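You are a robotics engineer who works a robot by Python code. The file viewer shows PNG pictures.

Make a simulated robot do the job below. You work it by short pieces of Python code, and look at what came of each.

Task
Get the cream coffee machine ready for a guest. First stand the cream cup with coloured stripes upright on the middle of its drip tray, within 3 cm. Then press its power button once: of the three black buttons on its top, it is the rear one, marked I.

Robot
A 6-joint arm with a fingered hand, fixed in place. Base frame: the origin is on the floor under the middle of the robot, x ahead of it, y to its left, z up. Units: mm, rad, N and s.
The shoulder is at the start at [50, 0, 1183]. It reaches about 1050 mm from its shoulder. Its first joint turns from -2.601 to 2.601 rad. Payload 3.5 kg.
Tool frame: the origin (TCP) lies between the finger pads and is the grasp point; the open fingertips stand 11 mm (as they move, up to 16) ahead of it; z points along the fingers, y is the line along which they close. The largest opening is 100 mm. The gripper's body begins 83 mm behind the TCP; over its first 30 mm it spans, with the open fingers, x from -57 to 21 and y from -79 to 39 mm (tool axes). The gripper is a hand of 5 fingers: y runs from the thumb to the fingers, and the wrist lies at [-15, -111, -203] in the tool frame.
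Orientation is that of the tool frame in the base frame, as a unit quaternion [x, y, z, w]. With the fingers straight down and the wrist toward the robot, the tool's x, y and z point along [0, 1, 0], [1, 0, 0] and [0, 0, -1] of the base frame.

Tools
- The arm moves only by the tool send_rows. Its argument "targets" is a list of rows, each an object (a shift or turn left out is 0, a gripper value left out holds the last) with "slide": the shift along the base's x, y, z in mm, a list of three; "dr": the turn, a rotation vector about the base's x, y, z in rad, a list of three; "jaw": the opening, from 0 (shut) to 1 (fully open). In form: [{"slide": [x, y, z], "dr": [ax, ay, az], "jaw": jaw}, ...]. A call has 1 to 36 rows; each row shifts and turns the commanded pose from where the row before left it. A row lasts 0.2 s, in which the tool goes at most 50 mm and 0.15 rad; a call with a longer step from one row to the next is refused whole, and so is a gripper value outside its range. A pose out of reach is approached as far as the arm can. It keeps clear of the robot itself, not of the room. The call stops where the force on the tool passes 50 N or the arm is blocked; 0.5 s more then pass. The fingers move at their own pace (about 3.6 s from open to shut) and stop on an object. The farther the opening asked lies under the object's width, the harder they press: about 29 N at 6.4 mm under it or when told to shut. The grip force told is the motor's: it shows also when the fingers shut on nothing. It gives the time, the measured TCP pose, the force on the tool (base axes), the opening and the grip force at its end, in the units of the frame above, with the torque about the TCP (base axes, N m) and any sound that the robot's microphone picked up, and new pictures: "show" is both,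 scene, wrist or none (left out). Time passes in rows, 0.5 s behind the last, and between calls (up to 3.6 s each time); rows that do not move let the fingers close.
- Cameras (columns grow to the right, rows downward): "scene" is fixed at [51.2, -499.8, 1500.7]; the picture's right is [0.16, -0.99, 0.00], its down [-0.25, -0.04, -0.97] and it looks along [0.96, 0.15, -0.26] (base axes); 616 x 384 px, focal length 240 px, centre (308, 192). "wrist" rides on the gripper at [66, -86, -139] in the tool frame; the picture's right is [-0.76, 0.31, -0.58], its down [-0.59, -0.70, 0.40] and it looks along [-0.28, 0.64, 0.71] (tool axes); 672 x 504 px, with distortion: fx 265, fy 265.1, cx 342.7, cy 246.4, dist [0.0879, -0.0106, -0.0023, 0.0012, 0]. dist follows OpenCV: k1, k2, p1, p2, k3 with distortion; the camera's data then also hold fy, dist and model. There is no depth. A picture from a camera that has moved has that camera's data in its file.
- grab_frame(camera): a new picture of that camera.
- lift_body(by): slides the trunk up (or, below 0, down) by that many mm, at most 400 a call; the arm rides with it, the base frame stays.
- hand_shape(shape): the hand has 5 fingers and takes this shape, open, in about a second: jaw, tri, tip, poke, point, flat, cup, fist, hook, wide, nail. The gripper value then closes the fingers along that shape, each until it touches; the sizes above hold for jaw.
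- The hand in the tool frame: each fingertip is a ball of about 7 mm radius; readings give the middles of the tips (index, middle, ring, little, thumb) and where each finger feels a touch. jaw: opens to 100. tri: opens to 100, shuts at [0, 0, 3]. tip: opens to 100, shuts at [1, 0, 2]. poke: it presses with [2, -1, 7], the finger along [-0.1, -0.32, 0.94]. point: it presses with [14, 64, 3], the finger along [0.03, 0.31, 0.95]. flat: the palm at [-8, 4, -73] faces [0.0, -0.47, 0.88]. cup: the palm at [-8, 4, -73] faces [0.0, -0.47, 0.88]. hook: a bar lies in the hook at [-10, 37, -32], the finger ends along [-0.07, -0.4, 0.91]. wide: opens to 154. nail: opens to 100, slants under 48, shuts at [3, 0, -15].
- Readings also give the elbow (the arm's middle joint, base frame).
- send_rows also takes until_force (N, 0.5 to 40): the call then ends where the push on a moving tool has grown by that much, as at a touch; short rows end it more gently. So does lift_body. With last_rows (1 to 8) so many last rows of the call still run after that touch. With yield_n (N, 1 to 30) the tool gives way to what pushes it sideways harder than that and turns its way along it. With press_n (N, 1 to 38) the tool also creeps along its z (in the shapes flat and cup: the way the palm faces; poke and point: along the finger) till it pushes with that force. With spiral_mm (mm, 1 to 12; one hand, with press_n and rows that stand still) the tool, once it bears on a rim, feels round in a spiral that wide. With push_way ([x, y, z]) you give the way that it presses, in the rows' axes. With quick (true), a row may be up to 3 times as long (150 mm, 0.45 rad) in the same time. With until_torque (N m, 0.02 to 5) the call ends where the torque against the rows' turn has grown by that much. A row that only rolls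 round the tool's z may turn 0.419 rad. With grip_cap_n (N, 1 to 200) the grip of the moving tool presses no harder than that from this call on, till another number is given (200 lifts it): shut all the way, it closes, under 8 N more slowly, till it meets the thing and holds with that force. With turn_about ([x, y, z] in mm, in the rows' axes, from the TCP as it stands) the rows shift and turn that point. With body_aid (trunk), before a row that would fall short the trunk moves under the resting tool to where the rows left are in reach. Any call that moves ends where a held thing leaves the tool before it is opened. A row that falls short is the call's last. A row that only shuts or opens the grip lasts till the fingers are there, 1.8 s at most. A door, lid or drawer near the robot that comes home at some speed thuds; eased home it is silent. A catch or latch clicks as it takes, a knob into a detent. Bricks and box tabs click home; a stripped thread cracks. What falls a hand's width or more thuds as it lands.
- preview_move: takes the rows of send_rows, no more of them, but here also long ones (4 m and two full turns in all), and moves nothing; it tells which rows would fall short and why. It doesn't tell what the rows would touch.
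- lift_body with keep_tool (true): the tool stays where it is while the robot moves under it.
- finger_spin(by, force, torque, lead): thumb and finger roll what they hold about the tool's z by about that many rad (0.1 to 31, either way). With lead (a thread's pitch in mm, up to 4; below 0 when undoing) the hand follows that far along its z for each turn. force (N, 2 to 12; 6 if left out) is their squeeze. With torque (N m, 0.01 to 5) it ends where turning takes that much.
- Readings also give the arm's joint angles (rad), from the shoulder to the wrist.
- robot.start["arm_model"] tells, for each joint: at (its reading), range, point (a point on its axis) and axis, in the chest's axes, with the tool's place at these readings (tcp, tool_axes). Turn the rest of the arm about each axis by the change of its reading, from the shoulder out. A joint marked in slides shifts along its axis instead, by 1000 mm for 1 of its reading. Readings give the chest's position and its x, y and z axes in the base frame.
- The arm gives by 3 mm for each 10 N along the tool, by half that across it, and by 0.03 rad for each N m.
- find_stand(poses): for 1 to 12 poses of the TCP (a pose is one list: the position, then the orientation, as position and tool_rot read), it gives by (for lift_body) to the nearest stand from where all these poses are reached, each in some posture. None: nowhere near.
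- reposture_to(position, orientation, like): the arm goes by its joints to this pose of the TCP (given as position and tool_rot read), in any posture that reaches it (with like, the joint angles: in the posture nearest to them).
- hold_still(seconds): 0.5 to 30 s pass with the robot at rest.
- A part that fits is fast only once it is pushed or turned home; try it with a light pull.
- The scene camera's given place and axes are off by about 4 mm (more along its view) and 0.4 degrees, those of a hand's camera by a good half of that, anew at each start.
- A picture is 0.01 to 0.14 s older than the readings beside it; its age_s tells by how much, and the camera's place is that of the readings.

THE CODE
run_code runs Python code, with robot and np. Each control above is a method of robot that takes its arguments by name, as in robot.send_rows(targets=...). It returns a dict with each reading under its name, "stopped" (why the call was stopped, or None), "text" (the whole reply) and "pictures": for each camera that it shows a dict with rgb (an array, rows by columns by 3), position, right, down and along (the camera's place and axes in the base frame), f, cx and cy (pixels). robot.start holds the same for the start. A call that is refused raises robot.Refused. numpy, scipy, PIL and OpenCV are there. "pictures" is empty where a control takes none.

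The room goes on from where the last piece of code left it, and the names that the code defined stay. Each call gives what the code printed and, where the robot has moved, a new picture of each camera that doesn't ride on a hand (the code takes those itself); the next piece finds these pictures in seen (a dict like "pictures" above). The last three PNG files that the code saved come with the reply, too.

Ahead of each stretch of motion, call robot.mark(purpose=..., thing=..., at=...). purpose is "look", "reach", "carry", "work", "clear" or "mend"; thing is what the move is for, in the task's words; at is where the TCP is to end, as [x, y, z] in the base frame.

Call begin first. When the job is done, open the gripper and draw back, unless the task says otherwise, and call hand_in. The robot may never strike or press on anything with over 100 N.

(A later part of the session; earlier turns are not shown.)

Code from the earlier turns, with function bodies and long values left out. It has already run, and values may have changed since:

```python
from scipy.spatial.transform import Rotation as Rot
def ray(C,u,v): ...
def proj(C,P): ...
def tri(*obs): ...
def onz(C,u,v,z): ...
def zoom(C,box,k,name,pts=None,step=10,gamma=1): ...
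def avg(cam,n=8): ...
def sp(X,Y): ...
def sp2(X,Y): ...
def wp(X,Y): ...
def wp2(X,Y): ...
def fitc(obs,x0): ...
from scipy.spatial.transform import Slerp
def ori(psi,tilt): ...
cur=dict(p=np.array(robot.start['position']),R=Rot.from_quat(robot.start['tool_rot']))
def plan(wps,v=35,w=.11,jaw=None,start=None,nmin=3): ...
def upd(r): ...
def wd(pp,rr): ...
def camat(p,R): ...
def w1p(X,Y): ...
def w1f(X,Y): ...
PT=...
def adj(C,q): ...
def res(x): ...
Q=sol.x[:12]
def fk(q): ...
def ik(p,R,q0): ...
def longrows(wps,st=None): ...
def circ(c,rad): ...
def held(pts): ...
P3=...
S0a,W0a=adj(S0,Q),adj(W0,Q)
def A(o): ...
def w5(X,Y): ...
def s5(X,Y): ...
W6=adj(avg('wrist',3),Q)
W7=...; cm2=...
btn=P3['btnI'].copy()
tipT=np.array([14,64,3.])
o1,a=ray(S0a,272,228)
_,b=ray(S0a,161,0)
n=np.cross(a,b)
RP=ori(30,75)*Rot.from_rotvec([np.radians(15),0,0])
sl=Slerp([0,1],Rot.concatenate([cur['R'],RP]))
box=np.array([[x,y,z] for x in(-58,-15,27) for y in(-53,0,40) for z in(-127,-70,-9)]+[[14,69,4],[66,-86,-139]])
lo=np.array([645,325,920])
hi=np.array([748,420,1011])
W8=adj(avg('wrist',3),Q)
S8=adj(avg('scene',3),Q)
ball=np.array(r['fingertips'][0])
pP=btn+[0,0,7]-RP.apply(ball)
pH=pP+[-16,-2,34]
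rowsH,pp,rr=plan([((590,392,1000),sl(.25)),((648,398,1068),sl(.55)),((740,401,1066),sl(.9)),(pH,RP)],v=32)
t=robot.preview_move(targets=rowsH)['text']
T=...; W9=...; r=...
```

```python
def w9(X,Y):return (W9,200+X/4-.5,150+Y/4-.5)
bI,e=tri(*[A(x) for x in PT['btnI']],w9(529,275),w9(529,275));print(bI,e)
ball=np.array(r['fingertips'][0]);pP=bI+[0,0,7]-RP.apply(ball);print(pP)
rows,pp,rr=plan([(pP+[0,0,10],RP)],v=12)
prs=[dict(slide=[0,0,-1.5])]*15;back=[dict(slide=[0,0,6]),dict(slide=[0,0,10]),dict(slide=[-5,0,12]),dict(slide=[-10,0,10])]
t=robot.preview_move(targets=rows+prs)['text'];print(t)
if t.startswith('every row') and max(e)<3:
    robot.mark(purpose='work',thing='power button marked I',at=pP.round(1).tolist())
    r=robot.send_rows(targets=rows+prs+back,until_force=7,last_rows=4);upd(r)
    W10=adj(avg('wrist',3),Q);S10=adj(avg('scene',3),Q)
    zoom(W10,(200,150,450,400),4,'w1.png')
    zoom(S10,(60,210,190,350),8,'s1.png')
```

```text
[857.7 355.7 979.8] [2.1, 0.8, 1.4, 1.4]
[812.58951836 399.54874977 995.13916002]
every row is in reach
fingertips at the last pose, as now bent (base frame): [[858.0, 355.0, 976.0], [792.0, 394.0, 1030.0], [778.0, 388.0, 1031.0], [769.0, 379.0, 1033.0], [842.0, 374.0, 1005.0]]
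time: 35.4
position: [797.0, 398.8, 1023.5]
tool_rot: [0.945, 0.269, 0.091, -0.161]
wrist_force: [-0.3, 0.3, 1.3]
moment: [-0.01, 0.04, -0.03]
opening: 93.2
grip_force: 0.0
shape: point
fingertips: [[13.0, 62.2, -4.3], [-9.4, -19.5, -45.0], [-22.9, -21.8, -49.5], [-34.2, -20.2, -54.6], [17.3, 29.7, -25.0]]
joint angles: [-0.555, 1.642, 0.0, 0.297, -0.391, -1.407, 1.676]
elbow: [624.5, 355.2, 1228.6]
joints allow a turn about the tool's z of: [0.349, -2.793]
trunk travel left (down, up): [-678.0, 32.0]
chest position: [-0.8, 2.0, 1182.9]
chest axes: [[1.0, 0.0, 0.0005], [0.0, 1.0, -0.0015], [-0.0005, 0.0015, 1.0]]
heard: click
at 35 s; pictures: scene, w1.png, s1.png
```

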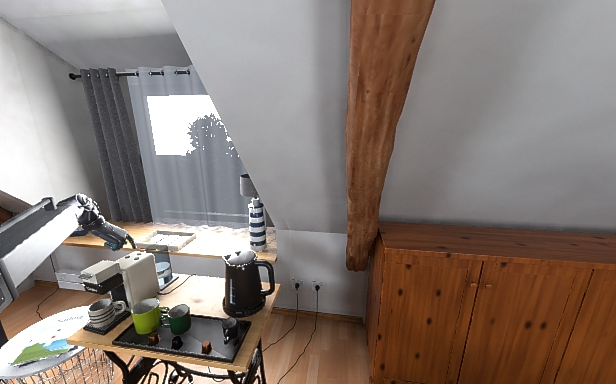

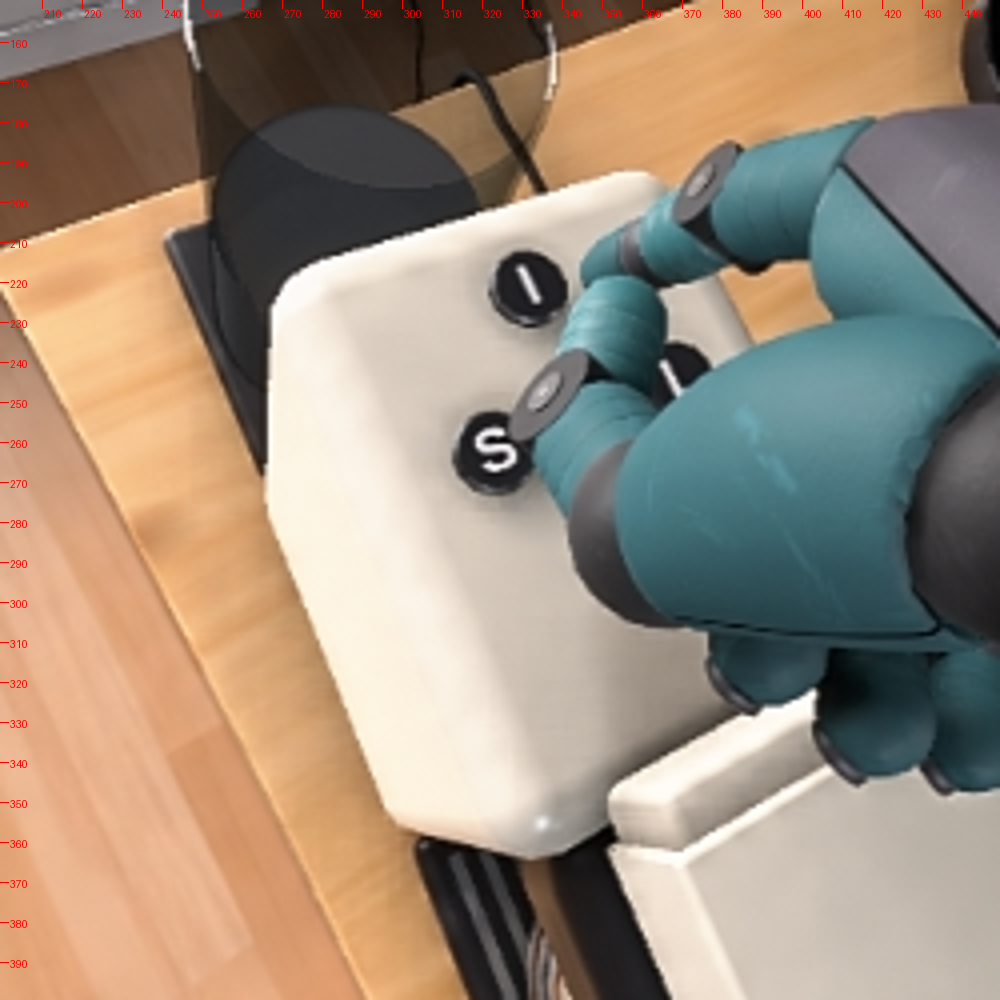

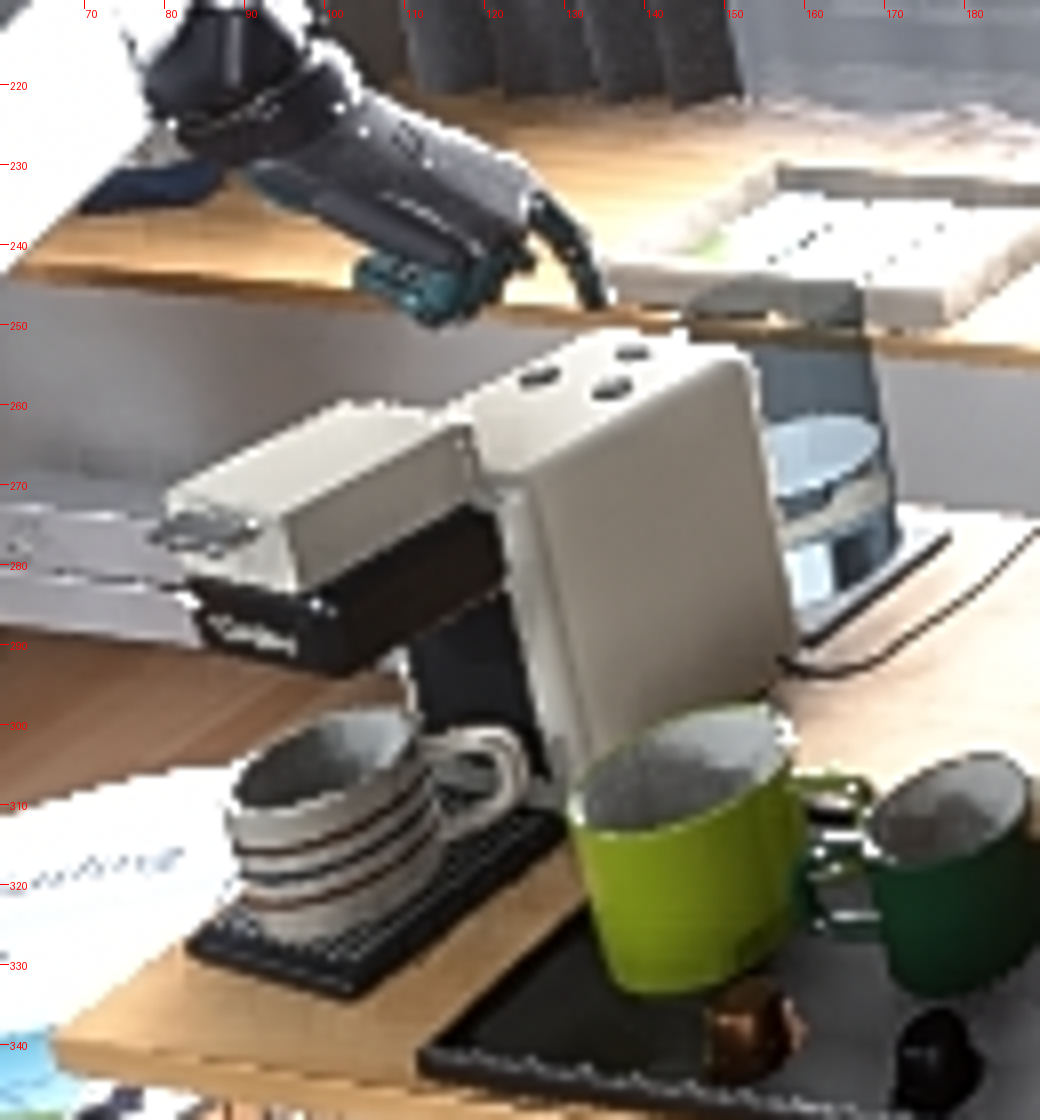

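```python
print(r['stopped'])
pE=np.array([590,390,1095.])
robot.mark(purpose='clear',thing='coffee machine',at=pE.tolist())
rows,pp,rr=plan([((750,398,1068),RP),(pE,RP)],v=35,jaw=1.0)
t=robot.preview_move(targets=rows)['text'];print(t)
if t.startswith('every row'):
    r=robot.send_rows(targets=rows);upd(r)
    W11=adj(avg('wrist',3),Q);S11=adj(avg('scene',3),Q)
    zoom(W11,(100,120,450,450),3,'w1.png',step=50)
    zoom(S11,(60,230,290,380),6,'s1.png')
```

```text
None
every row is in reach
fingertips at the last pose, as now bent (base frame): [[635.0, 346.0, 1086.0], [569.0, 386.0, 1139.0], [556.0, 380.0, 1141.0], [547.0, 371.0, 1142.0], [619.0, 366.0, 1114.0]]
time: 37.8
position: [588.7, 391.7, 1093.9]
tool_rot: [0.945, 0.274, 0.089, -0.156]
wrist_force: [-0.2, -0.5, -0.9]
moment: [-0.02, -0.01, -0.02]
opening: 93.2
grip_force: 0.1
shape: point
fingertips: [[13.0, 62.2, -4.3], [-9.4, -19.5, -45.0], [-22.9, -21.8, -49.5], [-34.2, -20.2, -54.6], [17.3, 29.7, -25.0]]
joint angles: [-0.728, 1.775, 0.0, 0.136, -0.428, -1.6, 1.77]
elbow: [427.7, 335.5, 1286.4]
joints allow a turn about the tool's z of: [0.873, -4.014]
trunk travel left (down, up): [-678.0, 32.0]
chest position: [-1.2, 2.0, 1182.9]
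chest axes: [[1.0, 0.0, 0.0008], [0.0, 1.0, -0.0015], [-0.0008, 0.0015, 1.0]]
at 38 s; pictures: scene, w1.png, s1.png
```

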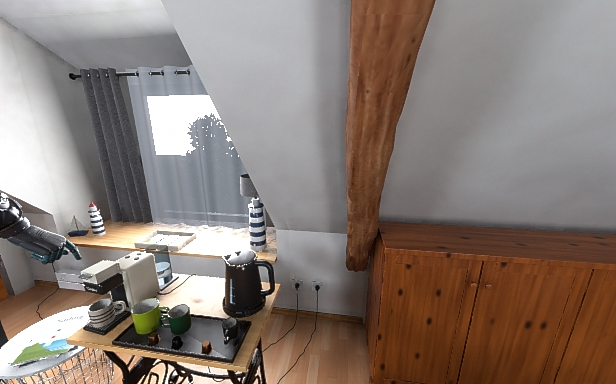

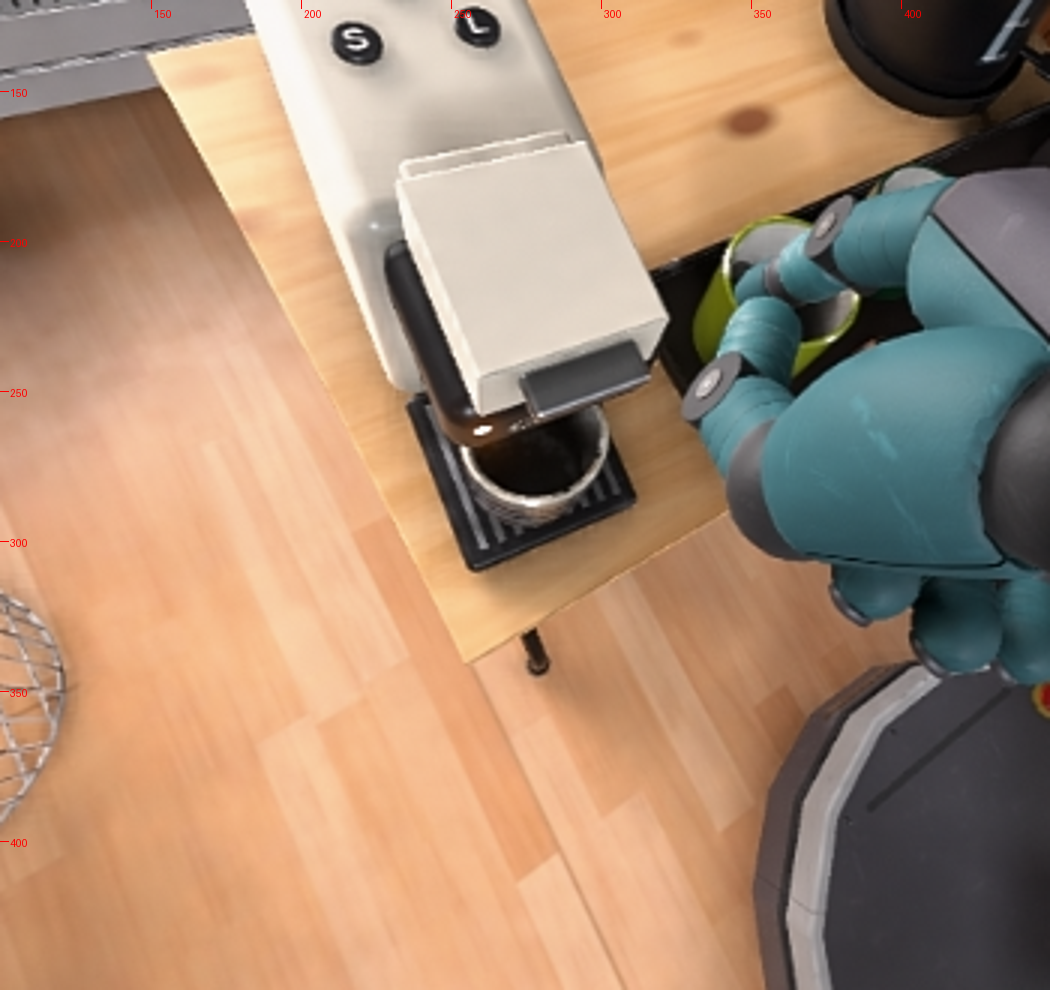

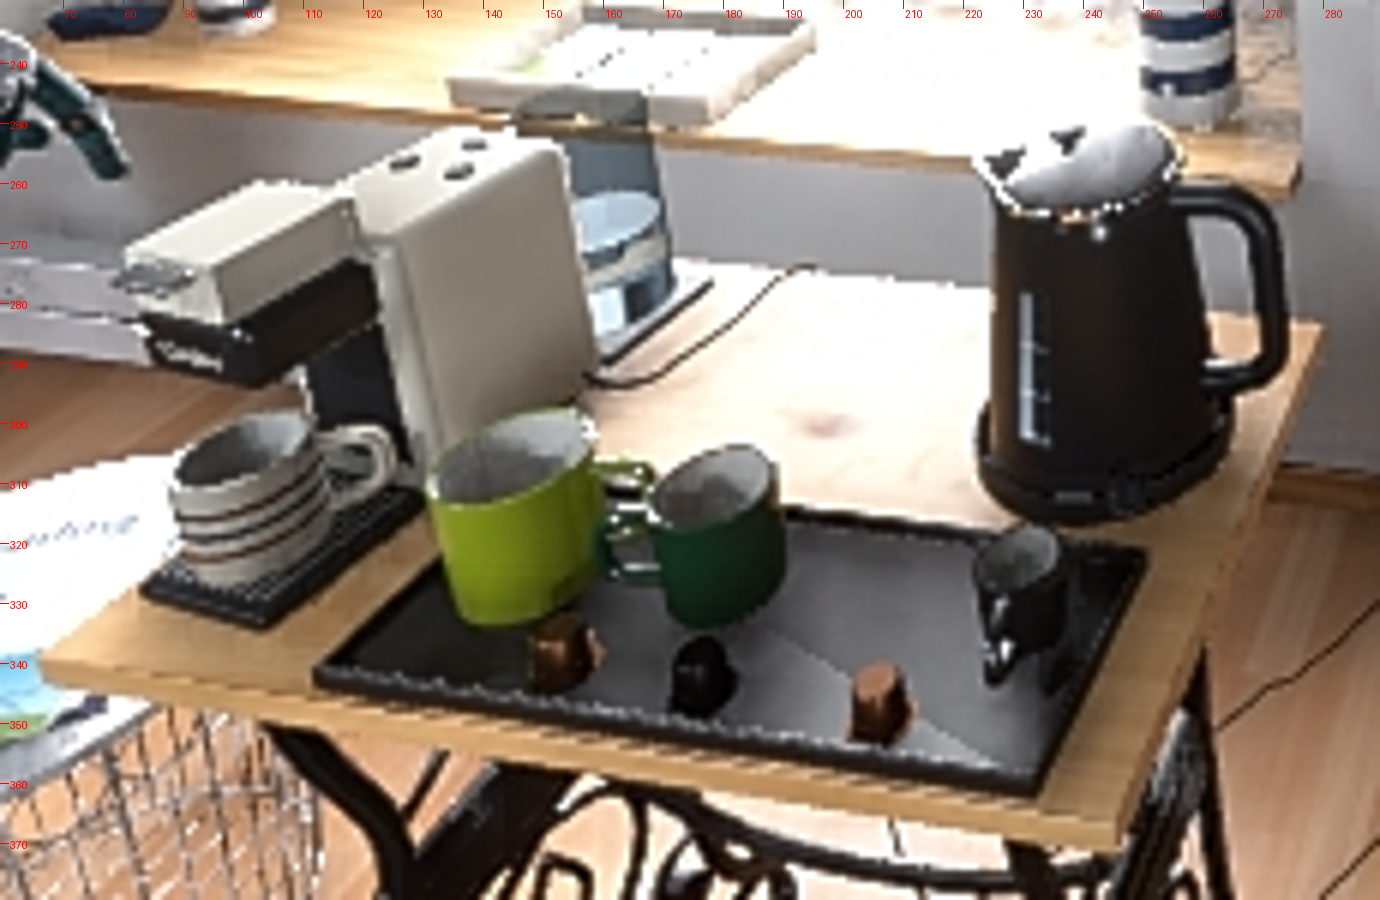

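```python
r=robot.hand_shape(shape='jaw');upd(r)
W12=adj(avg('wrist',3),Q);S12=adj(avg('scene',3),Q)
lamp,e=tri(w5(358,443),(W7,100+152/3-.5,150+215/3-.5),(W6,150+470/3-.5,100+318/3-.5));print(lamp,e,proj(W11,lamp))
zoom(W11,(225,225,325,320),8,'w1.png',pts=[lamp]+cm2[:32]);zoom(W12,(225,225,325,320),8,'w2.png')
```

```text
time: 38.7
position: [588.9, 391.6, 1093.9]
tool_rot: [0.945, 0.274, 0.089, -0.156]
wrist_force: [0.9, -0.2, 1.1]
moment: [0.03, -0.01, 0.02]
opening: 98.3
grip_force: 0.1
shape: jaw
fingertips: [[5.4, 55.4, 0.1], [-10.9, 51.4, 5.0], [-26.5, 49.7, 3.4], [-44.6, 43.2, -14.7], [1.4, -53.2, 3.2]]
joint angles: [-0.728, 1.775, 0.0, 0.136, -0.428, -1.6, 1.768]
elbow: [427.7, 335.5, 1286.4]
trunk travel left (down, up): [-678.0, 32.0]
chest position: [-1.2, 2.0, 1182.9]
chest axes: [[1.0, 0.0, 0.0008], [0.0, 1.0, -0.0015], [-0.0008, 0.0015, 1.0]]
[665.8 410.3 958.5] [0.7, 0.6, 0.2] [[258.87088257 265.75878723]]
at 39 s; pictures: scene, w1.png, w2.png
```

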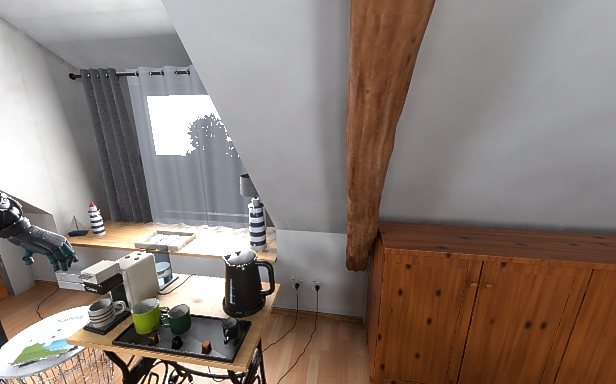

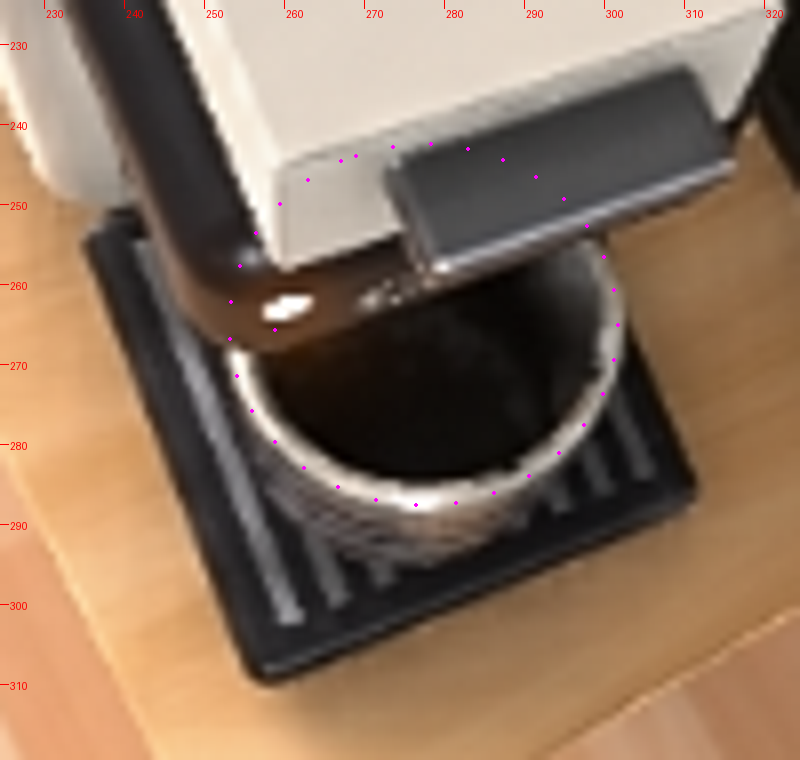

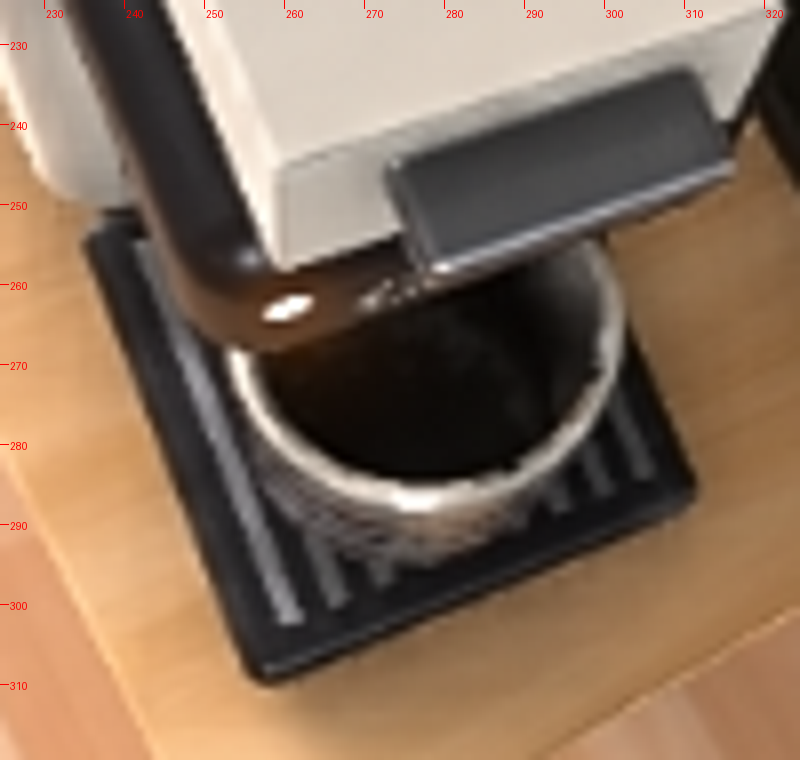

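Request:
hand_in()

```text
Handed in.
```

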